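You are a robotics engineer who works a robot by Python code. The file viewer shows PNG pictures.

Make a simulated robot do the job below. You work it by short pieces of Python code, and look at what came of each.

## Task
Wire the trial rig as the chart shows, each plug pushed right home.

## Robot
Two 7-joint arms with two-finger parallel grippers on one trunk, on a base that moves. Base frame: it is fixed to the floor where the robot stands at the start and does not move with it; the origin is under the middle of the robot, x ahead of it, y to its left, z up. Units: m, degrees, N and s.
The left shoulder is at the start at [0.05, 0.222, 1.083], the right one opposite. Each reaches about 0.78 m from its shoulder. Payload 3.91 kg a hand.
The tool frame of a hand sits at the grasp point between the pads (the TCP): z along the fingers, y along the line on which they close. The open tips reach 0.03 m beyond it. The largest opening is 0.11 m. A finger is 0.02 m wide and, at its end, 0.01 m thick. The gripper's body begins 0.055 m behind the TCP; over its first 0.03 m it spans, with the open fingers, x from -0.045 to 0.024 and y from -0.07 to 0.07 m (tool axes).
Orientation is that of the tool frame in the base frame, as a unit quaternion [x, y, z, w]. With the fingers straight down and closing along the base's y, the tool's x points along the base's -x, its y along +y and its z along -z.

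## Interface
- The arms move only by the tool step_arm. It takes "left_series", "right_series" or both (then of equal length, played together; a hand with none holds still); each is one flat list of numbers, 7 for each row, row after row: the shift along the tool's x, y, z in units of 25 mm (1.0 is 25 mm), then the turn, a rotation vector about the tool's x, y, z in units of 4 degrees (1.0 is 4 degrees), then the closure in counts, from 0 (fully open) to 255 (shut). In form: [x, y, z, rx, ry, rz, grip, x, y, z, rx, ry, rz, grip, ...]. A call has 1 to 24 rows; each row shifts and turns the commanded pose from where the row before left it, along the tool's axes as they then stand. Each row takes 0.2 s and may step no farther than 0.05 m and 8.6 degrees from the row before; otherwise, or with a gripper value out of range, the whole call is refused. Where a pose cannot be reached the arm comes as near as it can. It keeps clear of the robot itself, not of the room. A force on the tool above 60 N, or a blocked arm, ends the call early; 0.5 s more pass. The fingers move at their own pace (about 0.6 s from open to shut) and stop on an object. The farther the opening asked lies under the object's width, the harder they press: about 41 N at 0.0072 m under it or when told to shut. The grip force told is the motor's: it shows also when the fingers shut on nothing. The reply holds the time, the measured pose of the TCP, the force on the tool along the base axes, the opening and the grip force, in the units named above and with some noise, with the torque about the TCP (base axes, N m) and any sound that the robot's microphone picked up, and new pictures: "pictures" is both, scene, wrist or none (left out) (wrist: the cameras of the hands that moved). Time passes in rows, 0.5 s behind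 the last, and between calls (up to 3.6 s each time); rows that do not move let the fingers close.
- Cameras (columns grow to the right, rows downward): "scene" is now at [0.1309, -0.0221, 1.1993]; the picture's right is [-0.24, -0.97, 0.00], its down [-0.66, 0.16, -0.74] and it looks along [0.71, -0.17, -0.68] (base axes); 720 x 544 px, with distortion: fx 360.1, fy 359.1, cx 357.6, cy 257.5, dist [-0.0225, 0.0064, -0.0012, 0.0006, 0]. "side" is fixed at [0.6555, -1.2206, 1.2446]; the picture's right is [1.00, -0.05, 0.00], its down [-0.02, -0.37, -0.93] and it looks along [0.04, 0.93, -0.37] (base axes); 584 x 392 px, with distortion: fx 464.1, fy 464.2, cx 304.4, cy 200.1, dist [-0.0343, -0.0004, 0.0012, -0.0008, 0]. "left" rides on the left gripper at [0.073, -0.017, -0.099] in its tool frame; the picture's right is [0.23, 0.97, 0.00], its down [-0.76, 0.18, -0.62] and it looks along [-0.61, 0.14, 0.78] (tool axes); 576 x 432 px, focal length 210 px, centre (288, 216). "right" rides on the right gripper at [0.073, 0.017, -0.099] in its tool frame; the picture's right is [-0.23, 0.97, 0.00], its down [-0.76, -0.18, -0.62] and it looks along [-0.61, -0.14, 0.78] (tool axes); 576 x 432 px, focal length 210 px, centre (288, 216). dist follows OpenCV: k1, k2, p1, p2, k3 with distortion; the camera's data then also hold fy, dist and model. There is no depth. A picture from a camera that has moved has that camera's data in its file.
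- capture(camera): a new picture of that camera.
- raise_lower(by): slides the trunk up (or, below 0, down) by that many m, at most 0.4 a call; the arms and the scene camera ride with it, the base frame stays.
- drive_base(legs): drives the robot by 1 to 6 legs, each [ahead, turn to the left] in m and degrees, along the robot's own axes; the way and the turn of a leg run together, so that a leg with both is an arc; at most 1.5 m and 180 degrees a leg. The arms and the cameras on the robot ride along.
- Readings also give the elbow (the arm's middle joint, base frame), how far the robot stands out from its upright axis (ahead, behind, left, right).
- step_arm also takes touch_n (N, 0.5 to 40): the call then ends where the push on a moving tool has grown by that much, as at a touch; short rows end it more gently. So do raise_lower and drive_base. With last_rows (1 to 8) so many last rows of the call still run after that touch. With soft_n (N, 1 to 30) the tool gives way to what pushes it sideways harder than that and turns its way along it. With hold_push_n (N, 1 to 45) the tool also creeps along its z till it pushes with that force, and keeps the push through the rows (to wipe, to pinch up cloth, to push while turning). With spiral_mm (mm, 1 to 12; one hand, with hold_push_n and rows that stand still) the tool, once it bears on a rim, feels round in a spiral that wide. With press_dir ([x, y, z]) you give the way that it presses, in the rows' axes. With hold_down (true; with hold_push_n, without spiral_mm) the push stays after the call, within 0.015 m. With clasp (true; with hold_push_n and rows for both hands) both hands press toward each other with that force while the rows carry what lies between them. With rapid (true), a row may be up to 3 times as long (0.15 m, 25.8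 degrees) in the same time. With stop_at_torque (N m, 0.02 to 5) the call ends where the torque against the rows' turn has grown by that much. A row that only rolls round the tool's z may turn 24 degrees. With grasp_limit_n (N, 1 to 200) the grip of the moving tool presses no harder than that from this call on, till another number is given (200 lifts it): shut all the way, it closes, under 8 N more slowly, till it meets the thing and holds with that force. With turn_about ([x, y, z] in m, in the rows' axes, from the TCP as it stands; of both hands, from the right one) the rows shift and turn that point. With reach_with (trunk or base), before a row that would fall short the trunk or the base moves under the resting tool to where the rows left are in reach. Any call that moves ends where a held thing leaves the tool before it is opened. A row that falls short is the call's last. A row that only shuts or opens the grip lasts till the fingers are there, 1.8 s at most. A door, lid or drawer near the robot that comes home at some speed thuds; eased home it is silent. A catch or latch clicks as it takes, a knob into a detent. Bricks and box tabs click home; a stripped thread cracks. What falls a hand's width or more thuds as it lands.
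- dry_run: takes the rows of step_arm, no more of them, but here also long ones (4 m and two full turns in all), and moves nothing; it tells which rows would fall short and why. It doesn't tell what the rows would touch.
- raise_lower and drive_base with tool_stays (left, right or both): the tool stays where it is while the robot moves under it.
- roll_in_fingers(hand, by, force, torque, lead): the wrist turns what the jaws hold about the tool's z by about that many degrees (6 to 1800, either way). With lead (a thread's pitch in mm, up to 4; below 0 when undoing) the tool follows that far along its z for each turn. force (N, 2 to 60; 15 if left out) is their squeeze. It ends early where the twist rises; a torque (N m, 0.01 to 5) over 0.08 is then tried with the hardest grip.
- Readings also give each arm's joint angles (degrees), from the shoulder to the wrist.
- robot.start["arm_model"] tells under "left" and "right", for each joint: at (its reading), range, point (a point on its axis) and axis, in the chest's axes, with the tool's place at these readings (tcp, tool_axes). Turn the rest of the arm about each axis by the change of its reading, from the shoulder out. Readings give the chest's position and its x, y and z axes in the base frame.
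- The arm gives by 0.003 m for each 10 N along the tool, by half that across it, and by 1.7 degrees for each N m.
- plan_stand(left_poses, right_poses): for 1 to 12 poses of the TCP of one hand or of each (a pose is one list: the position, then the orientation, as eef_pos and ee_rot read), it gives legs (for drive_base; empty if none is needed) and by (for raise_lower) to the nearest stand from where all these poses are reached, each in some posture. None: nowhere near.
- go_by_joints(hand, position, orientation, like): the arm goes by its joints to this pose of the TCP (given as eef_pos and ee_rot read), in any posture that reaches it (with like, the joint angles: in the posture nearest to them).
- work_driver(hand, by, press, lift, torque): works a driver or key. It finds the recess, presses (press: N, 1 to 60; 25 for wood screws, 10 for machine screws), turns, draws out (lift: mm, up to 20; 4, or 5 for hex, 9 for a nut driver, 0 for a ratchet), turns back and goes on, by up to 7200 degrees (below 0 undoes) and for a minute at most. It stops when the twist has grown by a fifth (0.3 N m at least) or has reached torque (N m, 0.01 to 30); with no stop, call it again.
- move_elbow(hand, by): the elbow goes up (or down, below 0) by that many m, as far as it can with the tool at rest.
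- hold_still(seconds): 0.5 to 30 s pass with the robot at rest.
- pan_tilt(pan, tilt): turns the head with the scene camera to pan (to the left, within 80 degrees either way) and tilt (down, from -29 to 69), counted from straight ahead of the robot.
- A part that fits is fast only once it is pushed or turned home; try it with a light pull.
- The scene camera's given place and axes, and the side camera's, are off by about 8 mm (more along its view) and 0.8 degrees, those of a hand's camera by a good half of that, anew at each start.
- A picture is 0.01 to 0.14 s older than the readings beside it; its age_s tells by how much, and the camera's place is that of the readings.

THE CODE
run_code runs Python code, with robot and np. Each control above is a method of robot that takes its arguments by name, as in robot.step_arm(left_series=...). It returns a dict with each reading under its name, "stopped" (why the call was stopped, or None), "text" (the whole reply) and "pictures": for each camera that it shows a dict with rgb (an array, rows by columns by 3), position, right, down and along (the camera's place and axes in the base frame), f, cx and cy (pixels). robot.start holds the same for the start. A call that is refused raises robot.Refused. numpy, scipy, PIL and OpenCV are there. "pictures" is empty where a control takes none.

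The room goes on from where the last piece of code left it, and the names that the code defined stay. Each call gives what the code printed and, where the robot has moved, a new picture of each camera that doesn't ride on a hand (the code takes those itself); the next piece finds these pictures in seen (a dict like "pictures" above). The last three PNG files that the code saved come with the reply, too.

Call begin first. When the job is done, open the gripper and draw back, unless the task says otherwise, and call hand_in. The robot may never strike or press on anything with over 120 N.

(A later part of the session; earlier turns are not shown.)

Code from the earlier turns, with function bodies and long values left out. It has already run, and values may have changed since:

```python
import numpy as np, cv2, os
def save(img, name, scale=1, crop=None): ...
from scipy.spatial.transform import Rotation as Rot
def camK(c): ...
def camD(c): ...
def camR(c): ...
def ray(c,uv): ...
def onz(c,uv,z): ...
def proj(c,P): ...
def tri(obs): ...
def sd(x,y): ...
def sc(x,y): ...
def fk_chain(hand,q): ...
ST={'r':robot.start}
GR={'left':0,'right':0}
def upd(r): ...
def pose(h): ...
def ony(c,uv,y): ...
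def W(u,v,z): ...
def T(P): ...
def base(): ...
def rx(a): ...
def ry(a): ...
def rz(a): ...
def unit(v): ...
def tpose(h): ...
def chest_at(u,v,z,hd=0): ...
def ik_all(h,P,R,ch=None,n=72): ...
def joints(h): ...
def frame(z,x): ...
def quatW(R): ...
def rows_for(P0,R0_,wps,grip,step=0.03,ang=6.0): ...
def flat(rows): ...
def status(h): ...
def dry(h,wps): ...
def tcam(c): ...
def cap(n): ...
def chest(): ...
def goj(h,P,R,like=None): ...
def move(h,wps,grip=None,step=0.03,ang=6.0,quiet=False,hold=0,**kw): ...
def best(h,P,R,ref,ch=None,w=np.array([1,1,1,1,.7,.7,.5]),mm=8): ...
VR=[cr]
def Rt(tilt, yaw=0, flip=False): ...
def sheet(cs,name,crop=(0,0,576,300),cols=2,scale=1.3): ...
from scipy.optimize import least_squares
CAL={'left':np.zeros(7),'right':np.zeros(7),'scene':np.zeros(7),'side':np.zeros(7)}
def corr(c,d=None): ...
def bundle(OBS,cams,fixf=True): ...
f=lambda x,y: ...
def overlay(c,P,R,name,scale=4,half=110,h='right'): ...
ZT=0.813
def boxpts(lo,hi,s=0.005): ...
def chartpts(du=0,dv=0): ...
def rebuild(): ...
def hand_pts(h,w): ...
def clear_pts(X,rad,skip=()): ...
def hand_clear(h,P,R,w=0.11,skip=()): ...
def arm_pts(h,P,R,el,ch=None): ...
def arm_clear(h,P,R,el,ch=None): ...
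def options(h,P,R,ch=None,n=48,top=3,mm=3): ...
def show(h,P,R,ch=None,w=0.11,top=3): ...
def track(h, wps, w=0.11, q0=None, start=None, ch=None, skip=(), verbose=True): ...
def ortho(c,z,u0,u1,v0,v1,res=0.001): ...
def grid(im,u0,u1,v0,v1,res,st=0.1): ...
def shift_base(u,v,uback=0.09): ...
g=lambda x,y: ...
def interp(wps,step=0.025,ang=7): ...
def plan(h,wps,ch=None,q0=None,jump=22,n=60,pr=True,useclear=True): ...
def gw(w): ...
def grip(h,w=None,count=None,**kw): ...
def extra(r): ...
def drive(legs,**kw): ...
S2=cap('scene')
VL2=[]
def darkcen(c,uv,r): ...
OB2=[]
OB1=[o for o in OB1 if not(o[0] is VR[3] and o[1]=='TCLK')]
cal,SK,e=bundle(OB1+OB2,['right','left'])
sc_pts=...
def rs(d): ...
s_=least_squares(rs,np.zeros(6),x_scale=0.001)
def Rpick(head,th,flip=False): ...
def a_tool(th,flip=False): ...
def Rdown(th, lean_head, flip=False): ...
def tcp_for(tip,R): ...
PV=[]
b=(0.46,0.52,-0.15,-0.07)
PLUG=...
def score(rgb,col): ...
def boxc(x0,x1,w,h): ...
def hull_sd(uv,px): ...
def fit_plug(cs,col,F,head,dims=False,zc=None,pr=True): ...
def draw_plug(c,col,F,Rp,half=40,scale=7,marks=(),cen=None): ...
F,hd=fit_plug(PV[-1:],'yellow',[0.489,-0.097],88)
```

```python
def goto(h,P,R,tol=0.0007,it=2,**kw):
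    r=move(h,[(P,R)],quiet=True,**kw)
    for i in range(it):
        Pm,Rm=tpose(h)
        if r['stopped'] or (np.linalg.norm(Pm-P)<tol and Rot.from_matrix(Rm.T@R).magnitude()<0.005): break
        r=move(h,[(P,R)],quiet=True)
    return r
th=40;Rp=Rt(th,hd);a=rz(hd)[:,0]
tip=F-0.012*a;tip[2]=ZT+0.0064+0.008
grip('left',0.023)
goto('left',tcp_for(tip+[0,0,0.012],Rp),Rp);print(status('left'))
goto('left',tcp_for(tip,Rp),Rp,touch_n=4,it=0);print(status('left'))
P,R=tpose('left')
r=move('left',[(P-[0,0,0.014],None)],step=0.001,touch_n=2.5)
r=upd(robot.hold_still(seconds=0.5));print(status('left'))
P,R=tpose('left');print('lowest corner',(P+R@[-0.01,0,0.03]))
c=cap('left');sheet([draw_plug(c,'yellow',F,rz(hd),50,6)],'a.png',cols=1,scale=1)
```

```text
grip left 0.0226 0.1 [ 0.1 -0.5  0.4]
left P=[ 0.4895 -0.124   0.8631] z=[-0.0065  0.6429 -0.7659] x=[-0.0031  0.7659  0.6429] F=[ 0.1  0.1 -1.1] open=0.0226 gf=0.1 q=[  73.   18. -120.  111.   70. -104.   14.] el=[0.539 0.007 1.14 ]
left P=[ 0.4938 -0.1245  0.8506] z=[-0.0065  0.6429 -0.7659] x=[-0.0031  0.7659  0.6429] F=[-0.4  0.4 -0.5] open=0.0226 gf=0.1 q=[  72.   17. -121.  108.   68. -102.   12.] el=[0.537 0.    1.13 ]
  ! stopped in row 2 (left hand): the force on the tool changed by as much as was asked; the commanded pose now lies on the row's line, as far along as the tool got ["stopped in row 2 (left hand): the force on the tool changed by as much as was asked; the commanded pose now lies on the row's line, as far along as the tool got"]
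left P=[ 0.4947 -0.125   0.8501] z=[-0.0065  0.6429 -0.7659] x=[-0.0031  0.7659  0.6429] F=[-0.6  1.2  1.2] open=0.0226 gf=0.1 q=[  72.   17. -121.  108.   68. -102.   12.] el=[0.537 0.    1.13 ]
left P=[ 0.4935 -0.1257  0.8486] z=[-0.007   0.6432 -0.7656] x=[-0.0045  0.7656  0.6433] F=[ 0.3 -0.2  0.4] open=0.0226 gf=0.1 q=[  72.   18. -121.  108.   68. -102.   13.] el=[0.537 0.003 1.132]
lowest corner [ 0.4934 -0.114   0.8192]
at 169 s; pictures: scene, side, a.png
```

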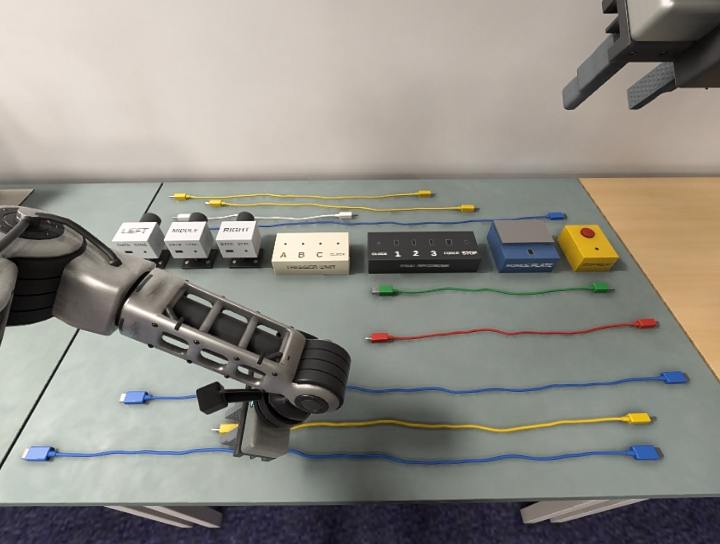

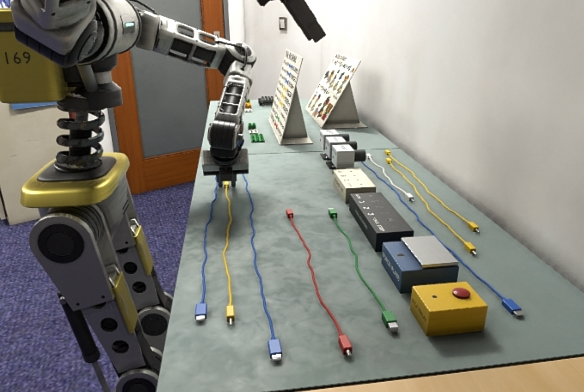

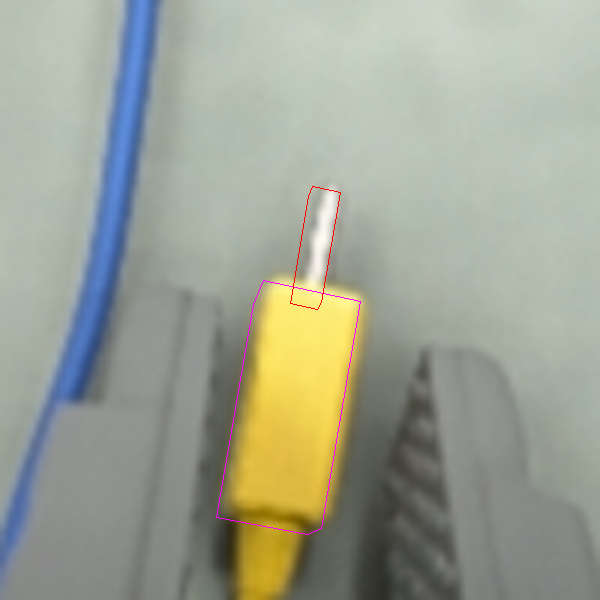

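```python
for i in range(6):
    r=upd(robot.hold_still(seconds=0.5));print(r['t'],tpose('left')[0],T(r['chest position']),r['robot x, y, heading'])
P,R=tpose('left')
r=move('left',[([0.4917,P[1],P[2]-0.012],None)],step=0.001,touch_n=4.5)
r=upd(robot.hold_still(seconds=0.5));print(status('left'))
P,R=tpose('left');print('lowest corner',(P+R@[-0.01,0,0.03]))
```

```text
169.9 [ 0.4935 -0.1257  0.8486] [ 0.2135 -0.289   1.2332] [0.2452, -0.264, 6.3]
170.5 [ 0.4935 -0.1257  0.8486] [ 0.2135 -0.289   1.2332] [0.2452, -0.264, 6.3]
171.0 [ 0.4935 -0.1257  0.8486] [ 0.2135 -0.289   1.2332] [0.2452, -0.264, 6.3]
171.5 [ 0.4935 -0.1257  0.8486] [ 0.2135 -0.289   1.2332] [0.2452, -0.264, 6.3]
172.0 [ 0.4935 -0.1257  0.8486] [ 0.2135 -0.289   1.2332] [0.2452, -0.264, 6.3]
172.5 [ 0.4935 -0.1257  0.8486] [ 0.2135 -0.289   1.2332] [0.2452, -0.264, 6.3]
  ! stopped in row 3 (left hand): the force on the tool changed by as much as was asked; the commanded pose now lies on the row's line, as far along as the tool got ["stopped in row 3 (left hand): the force on the tool changed by as much as was asked; the commanded pose now lies on the row's line, as far along as the tool got"]
left P=[ 0.4936 -0.1259  0.8486] z=[-0.007   0.6432 -0.7656] x=[-0.0045  0.7656  0.6433] F=[-0.8  0.2 -0.6] open=0.0225 gf=0.0 q=[  72.   17. -121.  108.   68. -102.   13.] el=[0.537 0.002 1.131]
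left P=[ 0.4955 -0.1258  0.8502] z=[-0.0065  0.6429 -0.7659] x=[-0.0031  0.7659  0.6429] F=[ 0.2 -0.5  0.1] open=0.0225 gf=0.0 q=[  72.   18. -121.  108.   68. -102.   12.] el=[0.537 0.005 1.133]
lowest corner [ 0.4954 -0.1142  0.8208]
at 174 s; pictures: scene, side
```

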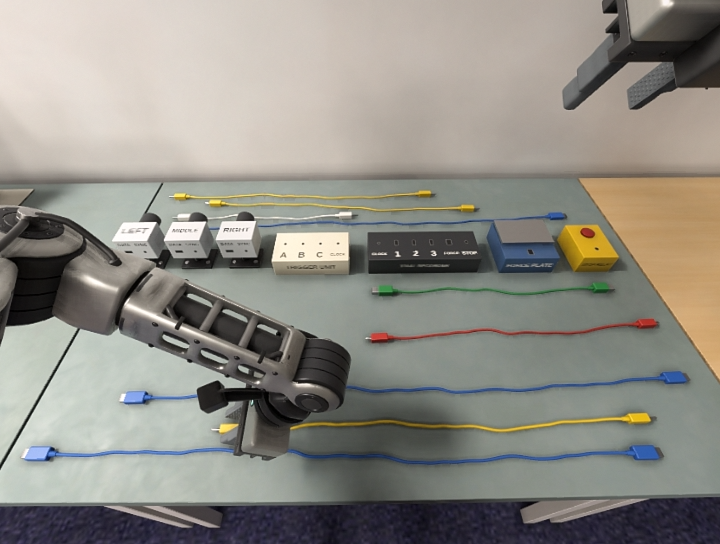

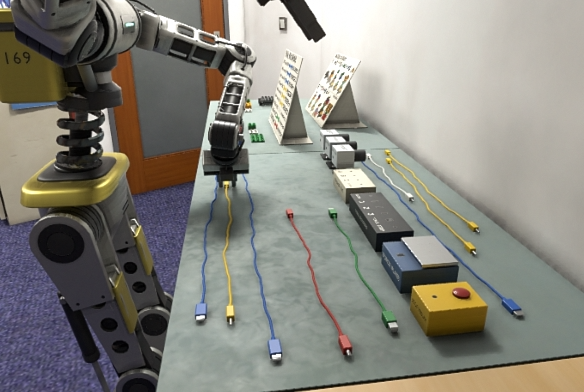

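```python
def rel(h,d,R1=None,**kw):
    P,R=tpose(h);kw.setdefault('quiet',True);return move(h,[(P+np.array(d,float),R1)],**kw)
def force(h): return T(ST['r'][h+'_wrist_force'])
rel('left',[-0.002,0,0.002])
for i in range(7):
    rel('left',[0,0,-0.001],hold=3);P,R=tpose('left');print(P+R@[-0.01,0,0.03],force('left').round(1),ST['r']['left_moment'])
    if force('left')[2]>5: break
rel('left',[0,0,0.003])
```

```text
[ 0.4919 -0.1133  0.821 ] [-0.2 -0.2 -0.6] [-0.03, 0.01, 0.03]
[ 0.4918 -0.1133  0.8211] [ 0.4  0.1 -0.6] [-0.02, 0.0, 0.01]
[ 0.4912 -0.1155  0.8208] [-0.   0.6  3.3] [0.06, -0.04, -0.01]
[ 0.4911 -0.1155  0.8208] [-1.1  2.5  6.3] [0.16, -0.07, -0.01]
at 179 s; pictures: scene, side
```

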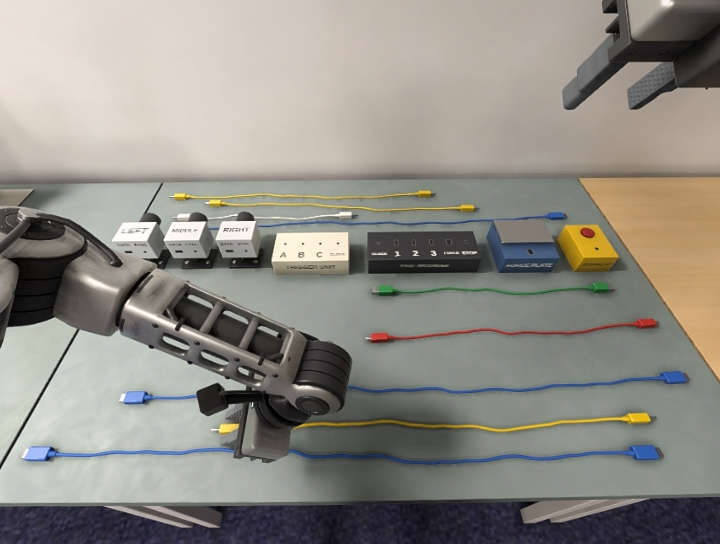

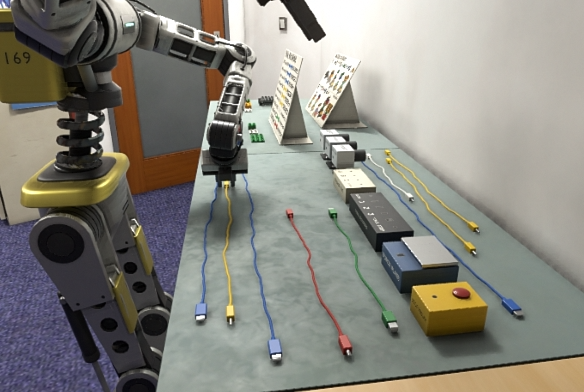

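```python
ZT=0.819
def vis(cs,P,m=12):
    out=[]
    for c in cs:
        uv=proj(corr(c),P)[0]
        if m<uv[0]<576-m and m<uv[1]<225: out.append(c)
    return out
fit_plug([VR[0],VR[2],VR[5],VR[6],VR[7]],'green',[0.727,-0.326],90,dims=True)
fit_plug([VR[0],VR[3],VR[4]],'green',[0.735,-0.745],-90,dims=True)
fit_plug([VR[0],VR[2],VR[3],VR[4],VR[5],VR[7]],'yellow',[0.964,-0.56],-90,dims=True)
fit_plug([VR[0],VR[5],VR[6]],'red',[0.631,-0.309],90,dims=True)
fit_plug([VL2[3],VL2[4]],'red',[0.631,-0.309],90,dims=True)
fit_plug([VL2[3],VL2[4]],'green',[0.727,-0.326],90,dims=True)
fit_plug([VR[0],VR[5]],'blue',[0.936,-0.759],-90,dims=True)
c=cap('left')
fit_plug([PV[1],PV[2],c],'yellow',[0.4917,-0.093],90,dims=True)
b=(0.70,0.76,-0.37,-0.30);b2=(0.60,0.66,-0.355,-0.285)
sheet([grid(ortho(VR[6],0.828,*b,0.00015),*b,0.00015,0.01),grid(ortho(VL2[4],0.828,*b2,0.00015),*b2,0.00015,0.01)],'a.png',scale=1)
```

```text
plug green [ 0.7301 -0.3319  0.8267] head 89.5 rms 0.134 [0.023  0.0157 0.0151 0.8191]
plug green [ 0.7274 -0.7561  0.8291] head -90.5 rms 0.097 [0.0264 0.0154 0.0095 0.8244]
plug yellow [ 0.9626 -0.5611  0.8242] head -91.9 rms 0.117 [0.0274 0.0117 0.0095 0.8194]
plug red [ 0.6338 -0.3145  0.8286] head 92.2 rms 0.122 [0.0258 0.0117 0.0118 0.8227]
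plug red [ 0.6315 -0.3155  0.8245] head 92.6 rms 0.113 [0.0253 0.0116 0.0101 0.8194]
plug green [ 0.7303 -0.3329  0.829 ] head 90.3 rms 0.075 [0.024  0.0157 0.0039 0.8271]
plug blue [ 0.931  -0.7515  0.8283] head -88.1 rms 0.068 [0.0283 0.0154 0.0083 0.8241]
plug yellow [ 0.4914 -0.0956  0.8203] head 91.1 rms 0.128 [0.0268 0.0118 0.0217 0.8094]
at 179 s; pictures: a.png
```

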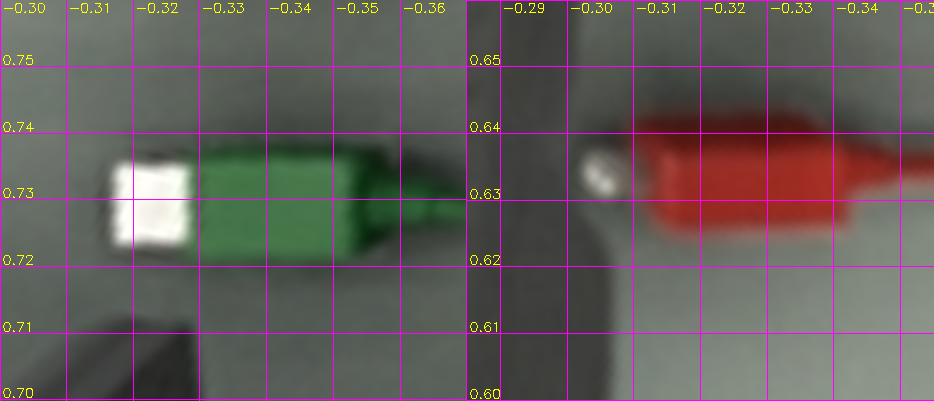

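```python
ZT=0.8205
PLUG['yellow'].update(L=0.0265,W=0.012,H=0.012,tl=0.014);PLUG['white'].update(L=0.0265,tl=0.014)
PLUG['green'].update(L=0.024,W=0.016,H=0.013,tl=0.012);PLUG['red'].update(L=0.026,tl=0.011);PLUG['blue'].update(L=0.028,W=0.016,H=0.009)
F,hd=fit_plug([c],'yellow',[0.4917,-0.095],90)
P,R=tpose('left');a=rz(hd)[:,0]
tipc=P+0.03*R[:,2];d=(F-0.012*a)-tipc;d[2]=0;print('corr',d)
rel('left',d)
c1=cap('left');F,hd=fit_plug([c1],'yellow',F,hd)
P,R=tpose('left');print('plug in tool',R.T@(F-P))
grip('left',count=255)
c2=cap('left')
HELD={}
P,R=c1['tool'];Ft=R.T@(F-P);Ft[1]=0
HELD['left']=dict(col='yellow',F=Ft,R=Rt(th,0).T)
def held(h,tool=None):
    P,R=tpose(h) if tool is None else tool;H=HELD[h];return P+R@H['F'],R@H['R']
rel('left',[0,0,0.05],step=0.01)
c3=cap('left');print(status('left'))
sheet([draw_plug(c1,'yellow',F,rz(hd),40,6)]+[draw_plug(c_,'yellow',*held('left',c_['tool']),40,6) for c_ in(c2,c3)],'a.png',cols=3,scale=1)
```

```text
plug yellow [ 0.4911 -0.0965  0.8265] head 90.4 rms 0.11 
corr [ 0.0008 -0.0011  0.    ]
plug yellow [ 0.4916 -0.0966  0.8265] head 90.4 rms 0.112 
plug in tool [0.0087 0.0008 0.0389]
grip left 0.0109 41.0 [-0.2  0.3 -0.6]
left P=[ 0.4923 -0.1286  0.9001] z=[-0.0079  0.6419 -0.7667] x=[-0.0026  0.7667  0.642 ] F=[-0.2  0.6 -0.4] open=0.0109 gf=40.8 q=[  81.   17. -121.  116.   77. -103.   16.] el=[0.551 0.    1.176]
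at 182 s; pictures: scene, side, a.png
```

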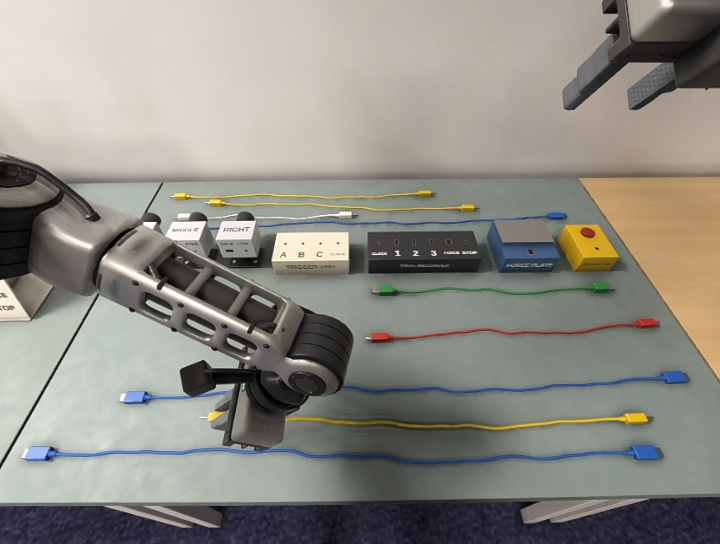

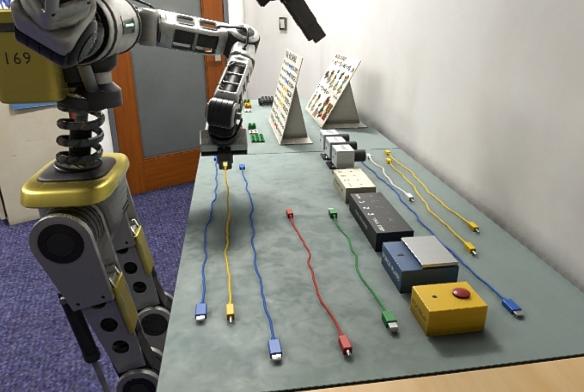

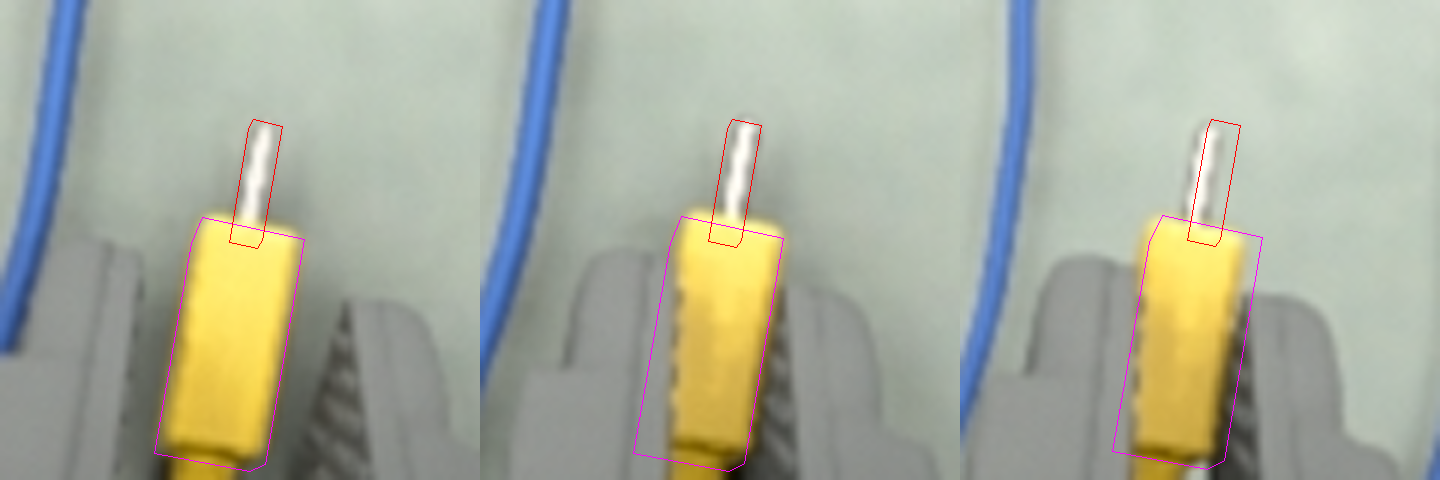

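```python
def fit_held(h,c,pr=True):
    H=HELD[h];g_=PLUG[H['col']];cc=corr(c);P,R=c['tool'];Rp=R@H['R'];F0=P+R@H['F'];x=np.zeros(2)
    for sig,band in((1.2,7),(0.45,3.5)):
        Fx=F0+Rp@np.r_[x,0]
        B=proj(cc,boxc(-g_['L'],0,g_['W'],g_['H'])@Rp.T+Fx);Fr=proj(cc,boxc(-0.002,0.006,g_['W']+0.012,0.001)@Rp.T+Fx+Rp[:,2]*g_['H']/2)
        lo=(B.min(0)-band-6).astype(int);hi=(B.max(0)+band+6).astype(int)
        Y,X=np.mgrid[lo[1]:hi[1],lo[0]:hi[0]];px=np.c_[X.ravel(),Y.ravel()]+0.5
        sc_=score(c['rgb'],H['col'])[Y,X].ravel();sd_=hull_sd(B,px);keep=(sd_<band)&(hull_sd(Fr,px)<band-2.5)
        if H['col']=='white': keep&=hull_sd(proj(cc,boxc(0.001,g_['tl'],0.006,0.006)@Rp.T+Fx),px)>0
        fg=np.percentile(sc_[(sd_<0)&keep],70);bg=np.median(sc_[(sd_>band/2)&keep]);m=np.clip(((sc_-bg)/(fg-bg)-0.5)*1.6+0.5,0,1)[keep];px=px[keep]
        def res(y):
            sd_=hull_sd(proj(cc,boxc(-g_['L'],0,g_['W']-0.0003,g_['H']-0.0003)@Rp.T+F0+Rp@np.r_[y-1,0]),px);return 1/(1+np.exp(np.clip(sd_/sig,-30,30)))-m
        s=least_squares(res,x+1,x_scale=0.001,diff_step=1e-5);x=s.x-1
    if pr: print('held shift along,side (mm)',(x*1000).round(1),'rms',round(float(np.sqrt((s.fun**2).mean())),3))
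    return H['F']+H['R']@np.r_[x,0]
def tool_for(h,Fw,Rplug):
    H=HELD[h];R=Rplug@H['R'].T;return np.array(Fw)-R@H['F'],R
def face_view(c,S,axes,half=(0.02,0.012),res=0.0001):
    c=corr(c);xs=np.arange(-half[0],half[0],res)+res/2;ys=np.arange(-half[1],half[1],res)+res/2
    X,Y=np.meshgrid(xs,ys);Pw=S+X.ravel()[:,None]*axes[0]+Y.ravel()[:,None]*axes[1]
    uv=(proj(c,Pw)-0.5).astype(np.float32)
    im=cv2.remap(c['rgb'],uv[:,0].reshape(X.shape),uv[:,1].reshape(X.shape),cv2.INTER_CUBIC)
    cv2.drawMarker(im,(len(xs)//2,len(ys)//2),(0,255,0),cv2.MARKER_CROSS,int(0.004/res),1);return im
HELD['left']['F']=fit_held('left',c3)
RH=rz(-0.4)
S=SK['MS'];tl=PLUG['yellow']['tl']
wps=[tool_for('left',[0.56,-0.06,0.92],rz(70)),tool_for('left',[0.70,0.01,0.90],RH),tool_for('left',S-RH[:,0]*(tl+0.010),RH)]
plan('left',[tpose('left')]+wps,q0=joints('left'));track('left',wps,w=0.012)
move('left',wps,step=0.02,ang=5,hold=2)
c4=cap('left');HELD['left']['F']=fit_held('left',c4)
Fw,Rw=held('left');print('tip',Fw+Rw[:,0]*tl,'socket',S,'axis',Rw[:,0])
save(draw_plug(c4,'yellow',Fw,Rw,50,8,marks=[S],cen=Fw+Rw[:,0]*0.01),'a.png')
```

```text
held shift along,side (mm) [-0.3  1.5] rms 0.09
  plan cost 14.4 margin 11 arm (0.18437486286459492, 'table') start [  83.   16. -123.  115.   78. -101.   16.] end [  88.   56. -125.  100.   29.  -37.  -94.]
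  track hand 0.025 camM arm 0.184 table margin 0 jump 9 q [ 101.   48. -145.  100.   23.  -31.  -75.]
left P=[0.7387 0.0099 0.8982] z=[ 0.6437 -0.0063 -0.7653] x=[ 0.7652 -0.0089  0.6437] F=[-0.5 -0.5  0. ] open=0.0109 gf=40.8 q=[  86.   57. -122.  100.   29.  -37.  -97.] el=[0.442 0.169 1.209]
held shift along,side (mm) [-0.  -0.8] rms 0.123
tip [0.7841 0.0102 0.874 ] socket [0.7941 0.0099 0.8731] axis [ 0.9999 -0.0108  0.0012]
at 187 s; pictures: scene, side, a.png
```

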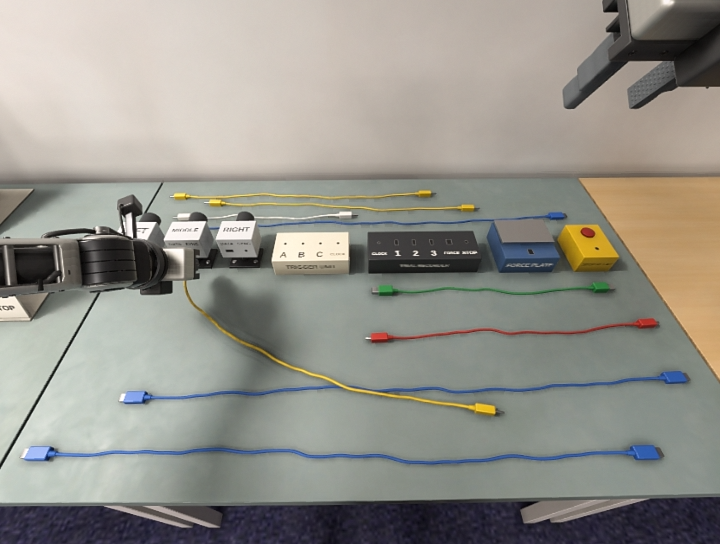

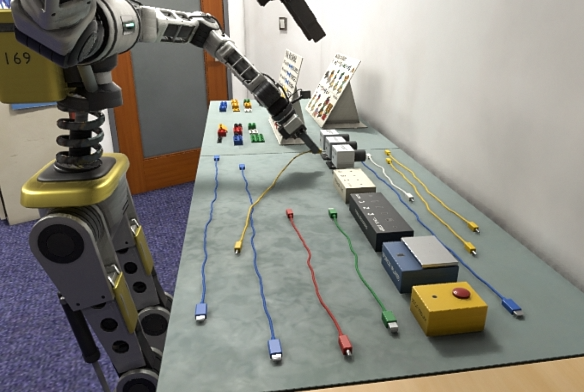

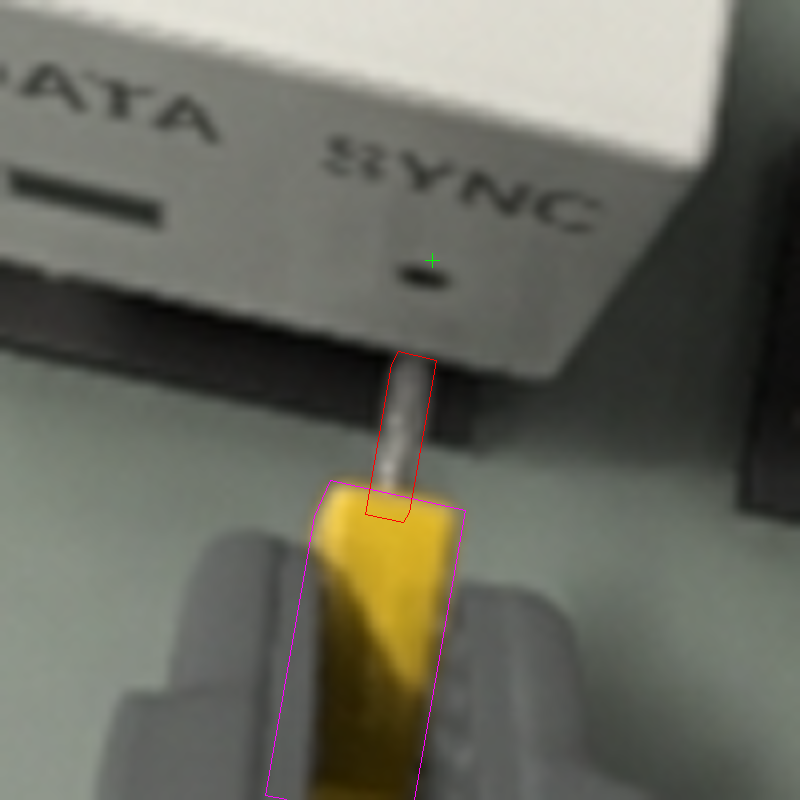

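```python
def onplane(c,uv,P0,n):
    o,d=ray(corr(c),uv);return o+d*((np.array(P0)-o)@n)/(d@n)
uv=darkcen(c4,proj(corr(c4),S)[0]+[-1,2],5)
Sz=onplane(c4,uv,S,np.array([0,0,1.]));Su=onplane(c4,uv,S,np.array([1.,0,0]));print(Sz,Su)
tipw=Fw+Rw[:,0]*tl
rel('left',[0.004,Sz[1]-tipw[1],S[2]-0.0005-tipw[2]])
r=rel('left',RH[:,0]*0.012,step=0.001,touch_n=4.5)
c5=cap('left');Fw,Rw=held('left');print('tip',Fw+Rw[:,0]*tl,force('left'))
save(draw_plug(c5,'yellow',Fw,Rw,35,10,marks=[S],cen=Fw+Rw[:,0]*0.01),'a.png')
```

```text
[0.7923 0.0105 0.8731] [0.7941 0.01   0.869 ]
  ! stopped in row 9 (left hand): the force on the tool changed by as much as was asked; the commanded pose now lies on the row's line, as far along as the tool got ["stopped in row 9 (left hand): the force on the tool changed by as much as was asked; the commanded pose now lies on the row's line, as far along as the tool got"]
tip [0.7916 0.011  0.8744] [-1.2715 -0.5597  1.8   ]
at 190 s; pictures: scene, side, a.png
```

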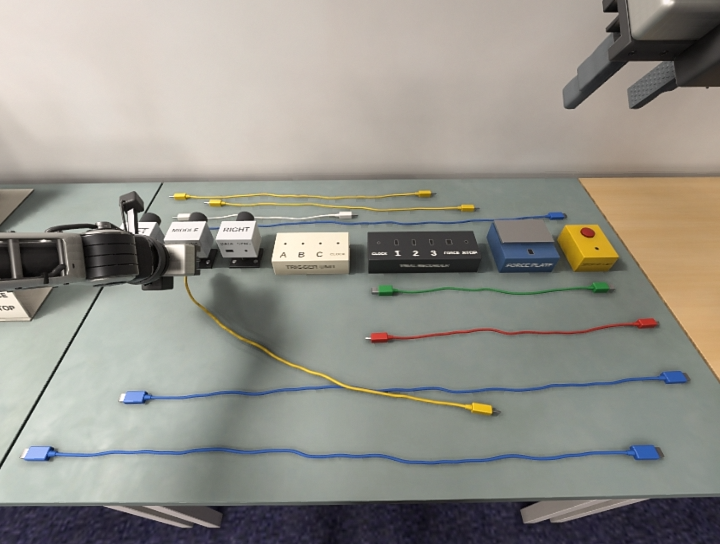

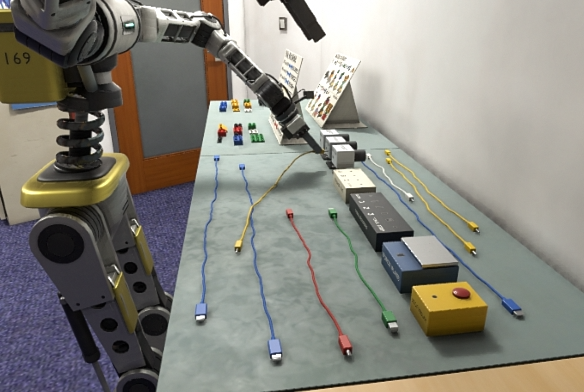

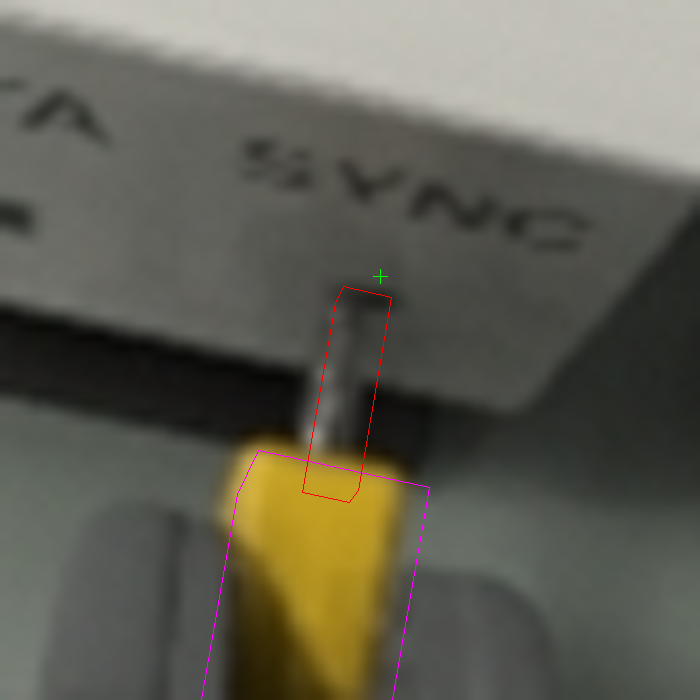

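```python
def shift_of(a,b,box):
    x0,y0,x1,y1=box;A=cv2.cvtColor(a['rgb'],cv2.COLOR_RGB2GRAY).astype(np.float32);B=cv2.cvtColor(b['rgb'],cv2.COLOR_RGB2GRAY).astype(np.float32)
    m=cv2.matchTemplate(B[y0-6:y1+6,x0-6:x1+6],A[y0:y1,x0:x1],cv2.TM_CCOEFF_NORMED);j,i=np.unravel_index(m.argmax(),m.shape)
    sub=lambda l,c_,r_:0.5*(l-r_)/(l-2*c_+r_)
    if 0<i<12 and 0<j<12: return np.array([i-6+sub(*m[j,i-1:i+2]),j-6+sub(*m[j-1:j+2,i])]).round(2),round(float(m.max()),2)
    return None
more=[cap('left') for i in range(3)]
for c_ in [c1,c2,c3,c4,c5]+more+VL2:
    print(shift_of(c5,c_,(258,340,355,397)),shift_of(c5,c_,(122,238,150,262)),c_['age_s'])
for c_ in more: fit_held('left',c_)
```

```text
(array([-0.25,  0.03]), 0.94) (array([-0.13,  0.16]), 0.64) 0.085
(array([-0.25,  0.03]), 0.94) (array([-0.13,  0.17]), 0.63) 0.082
(array([-0.27,  0.04]), 0.93) (array([-0.09,  0.06]), 0.23) 0.092
(array([ 0., -0.]), 1.0) (array([-0.01,  0.02]), 1.0) 0.083
(array([-0., -0.]), 1.0) (array([-0.01,  0.03]), 1.0) 0.063
(array([ 0., -0.]), 1.0) (array([-0.01,  0.04]), 1.0) 0.063
(array([0., 0.]), 1.0) (array([-0.01,  0.04]), 1.0) 0.063
(array([0., 0.]), 1.0) (array([-0.02,  0.04]), 1.0) 0.063
(array([ 0.06, -0.01]), 0.99) (array([ 0.25, -0.46]), 0.83) 0.092
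(array([ 0.11, -0.04]), 0.97) (array([ 0.27, -0.45]), 0.88) 0.089
(array([ 0.07, -0.01]), 0.98) (array([ 0.15, -0.39]), 0.44) 0.07
(array([0.01, 0.02]), 0.99) (array([-0.09,  0.49]), 0.94) 0.09
(array([-0.05,  0.01]), 0.97) (array([-0.09,  1.04]), 0.07) 0.066
(array([-0.04, -0.  ]), 1.0) (array([-0.26,  0.3 ]), 0.98) 0.071
held shift along,side (mm) [1.4 1.2] rms 0.145
held shift along,side (mm) [1.4 1.2] rms 0.146
held shift along,side (mm) [1.4 1.2] rms 0.148
at 190 s; pictures: none, as the robot has not moved
```

```python
def spiral(h,push=18,mm=4,n=6):
    a_=HELD[h]['R'][:,0]
    r=upd(robot.step_arm(**{h+'_series':flat([[0]*6+[GR[h]]]*n)},hold_push_n=push,spiral_mm=mm,press_dir=a_.tolist()))
    Fw,Rw=held(h);print('spiral',r['stopped'],extra(r),'| face',Fw,'F',force(h).round(1),'open',r[h+'_opening']);return r
rel('left',[-0.0015,0,0]);rel('left',[0,-0.0012,0])
r=spiral('left')
c6=cap('left');Fw,Rw=held('left');fit_held('left',c6)
save(draw_plug(c6,'yellow',Fw,Rw,35,10,marks=[S],cen=Fw),'a.png')
```

```text
spiral stopped in row 6 (left hand): it sank and bears again, or is held from two sides; the commanded pose is now the measured one ['the left tool went since the first touch: [0.0135, 0.0017, 0.0029]', 'heard: snap', 'stopped in row 6 (left hand): it sank and bears again, or is held from two sides; the commanded pose is now the measured one'] | face [0.7914 0.0105 0.8736] F [-4.4  1.1  1.7] open 0.011
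held shift along,side (mm) [2.8 0.3] rms 0.127
at 196 s; pictures: scene, side, a.png
```

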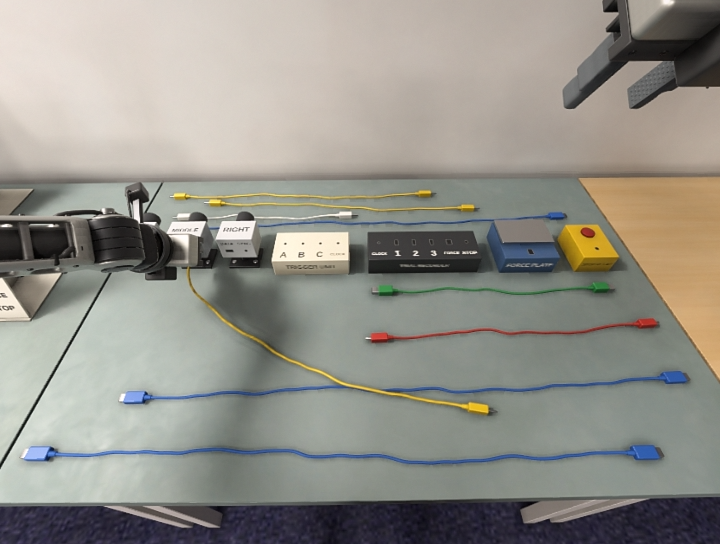

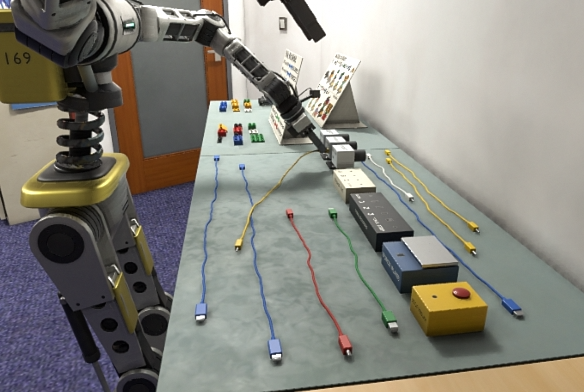

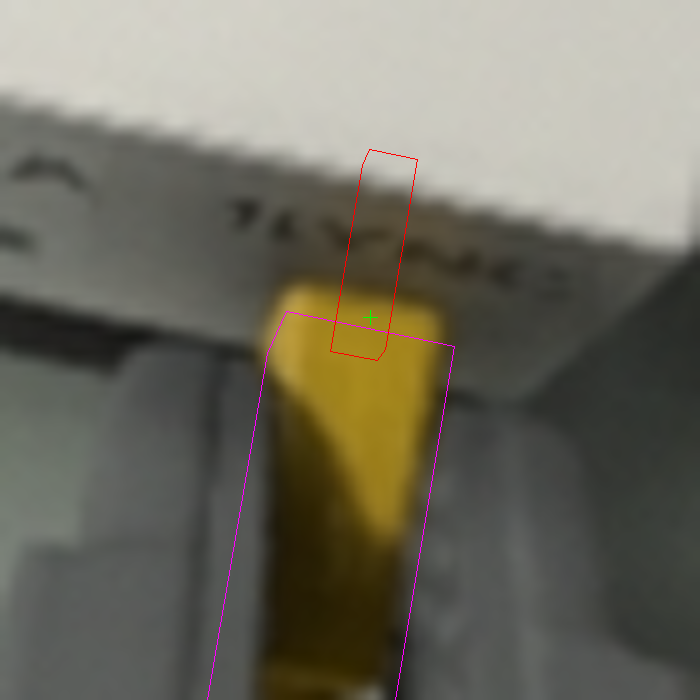

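```python
def press_home(h,push=20):
    a_=HELD[h]['R'][:,0];P0=held(h)[0]
    r=upd(robot.step_arm(**{h+'_series':flat([[0]*6+[GR[h]]]*8)},hold_push_n=push,press_dir=a_.tolist()))
    Fw,Rw=held(h);print('press',r['stopped'],extra(r),'moved',round((Fw-P0)@Rw[:,0]*1000,1),'F',force(h).round(1))
press_home('left',20)
Fw,Rw=held('left')
for i in range(12):
    rel('left',-Rw[:,0]*0.001,hold=2);fa=force('left')@Rw[:,0];print(round((held('left')[0]-Fw)@Rw[:,0]*1000,1),force('left').round(1))
    if fa>2.5: break
```

```text
press None [] moved -0.0 F [-19.8   0.9   6.5]
0.0 [-18.4   1.6   6.1]
0.0 [-17.5   1.1   7.1]
-0.0 [-14.6   1.1   5.8]
-0.0 [-12.3   0.1   5.2]
-0.0 [-10.5   1.    4.8]
-0.0 [-8.8  1.4  4.3]
-0.0 [-5.3  0.5  4.2]
-0.0 [-4.   0.1  2.5]
0.0 [1.1 0.4 2.1]
-0.0 [ 2.6 -0.2  2.3]
-0.0 [ 4.6 -0.   1.7]
at 205 s; pictures: scene, side
```

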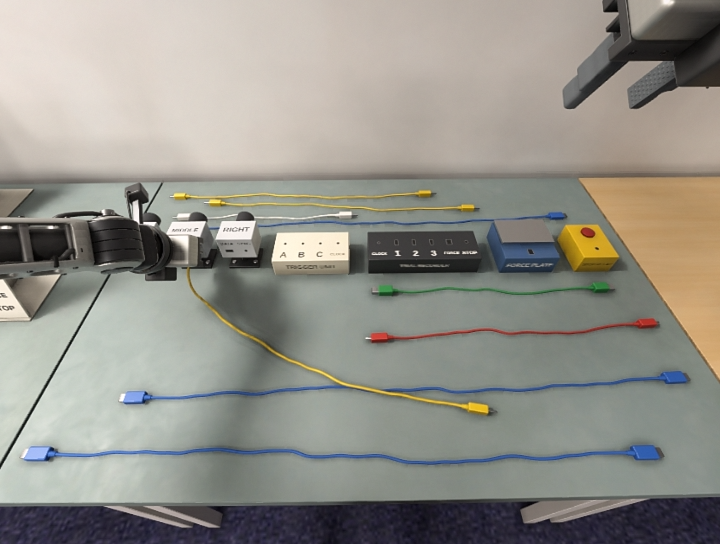

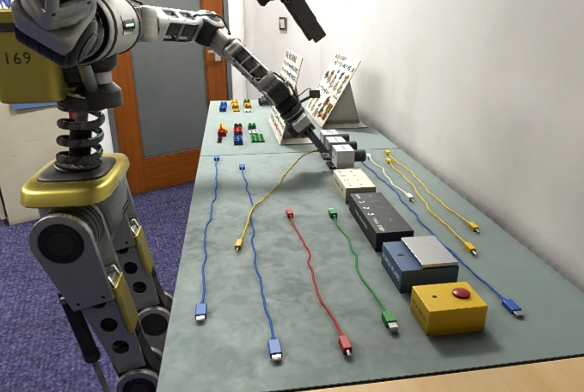

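```python
def relax(h):
    for i in range(3):
        r=upd(robot.hold_still(seconds=0.5));f_=force(h)
        if np.linalg.norm(f_)<2.2: break
        rel(h,np.clip(f_*0.00035,-0.008,0.008),step=0.003)
def release(h,back=0.045,extra_w=0.009):
    relax(h);w=PLUG[HELD[h]['col']]['W']
    grip(h,w+extra_w)
    P,R=tpose(h);move(h,[(P-back*R[:,2],None)],step=0.01,touch_n=8,quiet=True)
release('left')
grip('left',0.06)
rel('left',[0.02,0,0.0],Rt(30,0),hold=2)
c=cap('left');save(c,'a.png',4,(190,40,390,240))
```

```text
grip left 0.0209 0.0 [0.4 0.2 0.7]
grip left 0.0597 0.1 [0.  0.1 0.1]
at 212 s; pictures: scene, side, a.png
```

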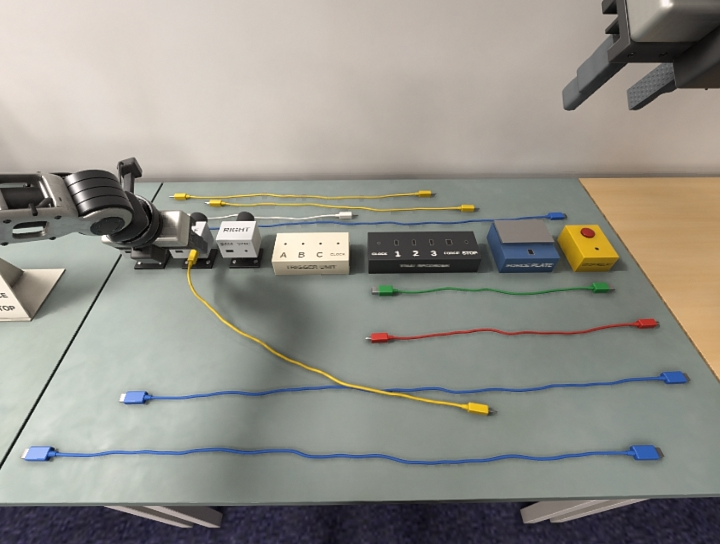

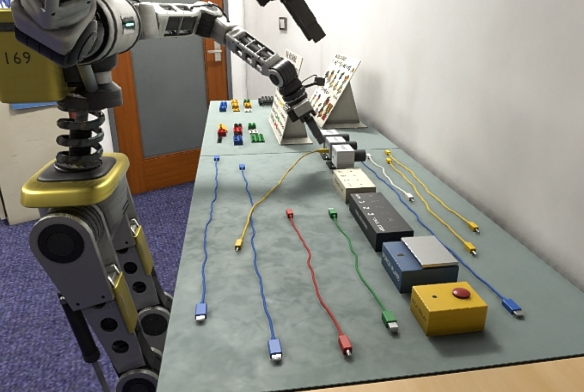

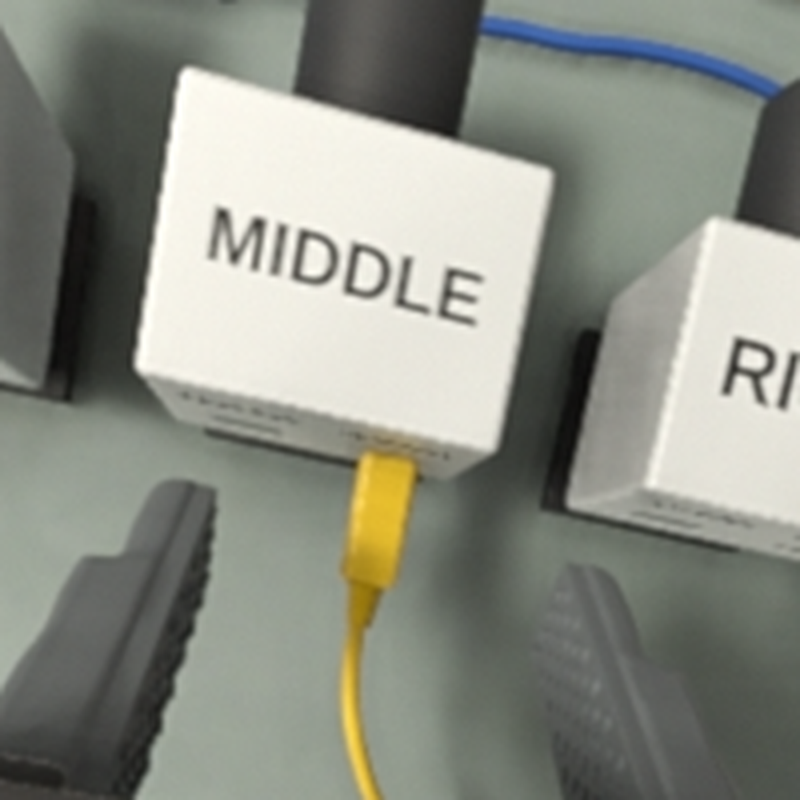

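```python
DONE=['MS']
def rollR(head,roll): return Rot.from_rotvec(rz(head)[:,0]*np.radians(roll)).as_matrix()
move('left',[([0.66,0.0,1.0],Rt(30,-10)),([0.66,-0.05,1.13],Rt(30,-30))])
for nm,tip in {'white':[0.943,-0.267,0.828],'yel2':[0.963,-0.549,0.828],'yel3':[1.017,-0.457,0.828],'blue3':[0.931,-0.74,0.828]}.items():
    for hd_,v0,zc in ((-90,-0.29,1.12),(-90,-0.29,1.05),(-90,-0.45,1.12)):
        ch=chest_at(0.215,v0,zc,hd_)
        out=[]
        for yo in (0,10,20):
            R=Rt(45,-90+yo);o=options('left',tcp_for(tip,R),R,ch,top=1)
            out.append((o[0][0].round(0).tolist(),round(o[0][3],3)) if o else None)
        print(nm,v0,zc,out)
print(joints('left'))
```

```text
left P=[ 0.6607 -0.0476  1.1276] z=[ 0.4397 -0.2504 -0.8625] x=[ 0.7471 -0.431   0.506 ] F=[0.1 0.6 0.3] open=0.0597 gf=0.1 q=[ 116.   71. -109.  121.   90.  -63. -158.] el=[0.373 0.205 1.283]
white -0.29 1.12 [([103.0, 102.0, 120.0, 34.0, -92.0, -96.0, 46.0], 0.076), ([-46.0, 38.0, 105.0, 50.0, 81.0, -95.0, 94.0], 0.044), ([-41.0, 32.0, 107.0, 63.0, 76.0, -91.0, 106.0], 0.037)]
white -0.29 1.05 [([74.0, 129.0, -128.0, 43.0, 2.0, 80.0, -113.0], 0.075), ([64.0, 132.0, -129.0, 57.0, 15.0, 67.0, -113.0], 0.066), ([153.0, 81.0, 54.0, 68.0, -74.0, -99.0, 47.0], 0.059)]
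white -0.45 1.12 [None, None, None]
yel2 -0.29 1.12 [([29.0, 100.0, -95.0, 51.0, 27.0, 52.0, -108.0], 0.074), ([20.0, 105.0, -89.0, 63.0, 37.0, 40.0, -110.0], 0.101), ([26.0, 108.0, -90.0, 73.0, 42.0, 27.0, -110.0], 0.097)]
yel2 -0.29 1.05 [([37.0, 109.0, -89.0, 58.0, 10.0, 52.0, -96.0], 0.074), ([125.0, 57.0, 108.0, 69.0, -84.0, -73.0, 60.0], 0.101), ([116.0, 50.0, 107.0, 78.0, -71.0, -74.0, 63.0], 0.097)]
yel2 -0.45 1.12 [([-33.0, 95.0, -94.0, 47.0, -96.0, -85.0, 48.0], 0.074), ([-23.0, 101.0, -99.0, 60.0, -94.0, -77.0, 47.0], 0.101), ([-19.0, 105.0, -100.0, 70.0, -91.0, -68.0, 47.0], 0.097)]
yel3 -0.29 1.12 [None, ([-22.0, 59.0, 84.0, 35.0, 71.0, -81.0, 102.0], 0.047), ([-14.0, 100.0, -89.0, 52.0, -107.0, -57.0, 64.0], 0.073)]
yel3 -0.29 1.05 [([125.0, 89.0, 112.0, 18.0, -101.0, -86.0, 74.0], 0.02), ([-7.0, 104.0, -98.0, 44.0, -115.0, -70.0, 69.0], 0.047), ([128.0, 69.0, 98.0, 58.0, -81.0, -75.0, 66.0], 0.073)]
yel3 -0.45 1.12 [None, None, ([110.0, 100.0, 116.0, 30.0, -86.0, -81.0, 65.0], 0.073)]
blue3 -0.29 1.12 [([22.0, 63.0, 9.0, 37.0, 87.0, -61.0, 120.0], 0.078), ([12.0, 58.0, 22.0, 51.0, -108.0, 58.0, -41.0], 0.072), ([-1.0, 68.0, 10.0, 60.0, -101.0, 42.0, -16.0], 0.074)]
blue3 -0.29 1.05 [([23.0, 81.0, -21.0, 46.0, 117.0, -54.0, 127.0], 0.079), ([0.0, 75.0, 13.0, 58.0, -88.0, 52.0, -31.0], 0.063), ([-9.0, 76.0, 18.0, 66.0, -99.0, 47.0, -10.0], 0.065)]
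blue3 -0.45 1.12 [([31.0, 103.0, -89.0, 63.0, 21.0, 42.0, -106.0], 0.087), ([37.0, 107.0, -93.0, 73.0, 21.0, 28.0, -101.0], 0.077), ([42.0, 109.0, -94.0, 81.0, 21.0, 15.0, -96.0], 0.074)]
[ 116.4   70.8 -108.8  120.9   89.6  -62.7 -158.3]
at 214 s; pictures: scene, side
```

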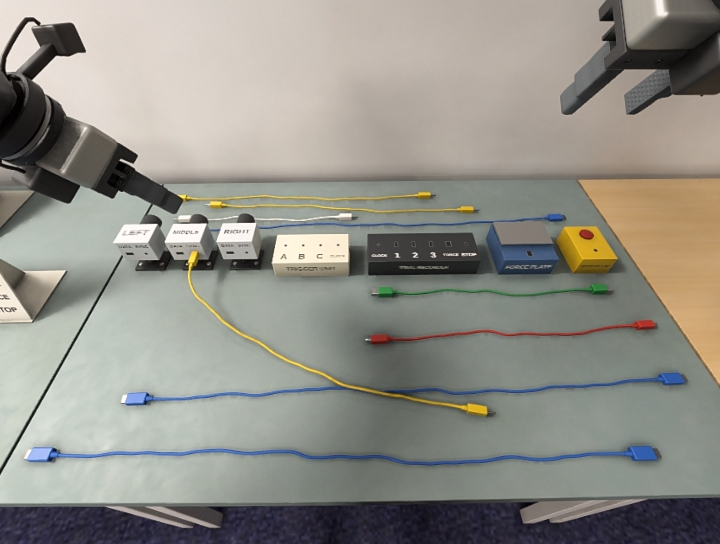

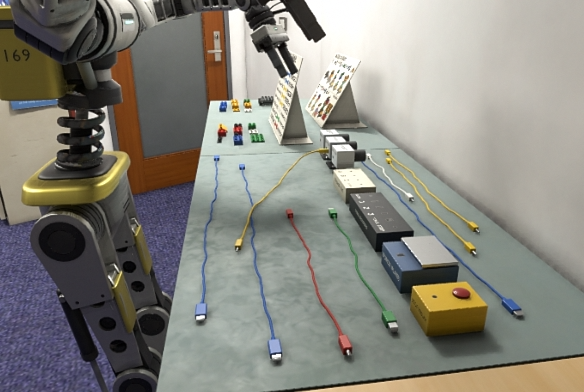

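```python
rel('left',[-0.03,0,0.06])
drive([[0,-35]],touch_n=15)
drive([[0,-65-base()[1]]],touch_n=15)
r=upd(robot.raise_lower(by=-0.11));print(r['stopped'],chest()[0],status('left'))
r=upd(robot.pan_tilt(pan=60,tilt=40))
```

```text
drive None [] (array([ 0.2126, -0.2888]), -35.4) [0.455, 0.293, 0.565, 0.531]
drive None [] (array([ 0.2121, -0.2932]), -65.7) [0.455, 0.293, 0.565, 0.531]
None [ 0.2143 -0.2904  1.1288] left P=[ 0.6063 -0.5688  1.0811] z=[-0.0441 -0.5058 -0.8615] x=[-0.0807 -0.8577  0.5077] F=[ 0.2  0.2 -0.3] open=0.0597 gf=0.1 q=[ 123.   73. -102.  124.   97.  -73. -157.] el=[ 0.728 -0.214  1.184]
at 229 s; pictures: scene, side
```

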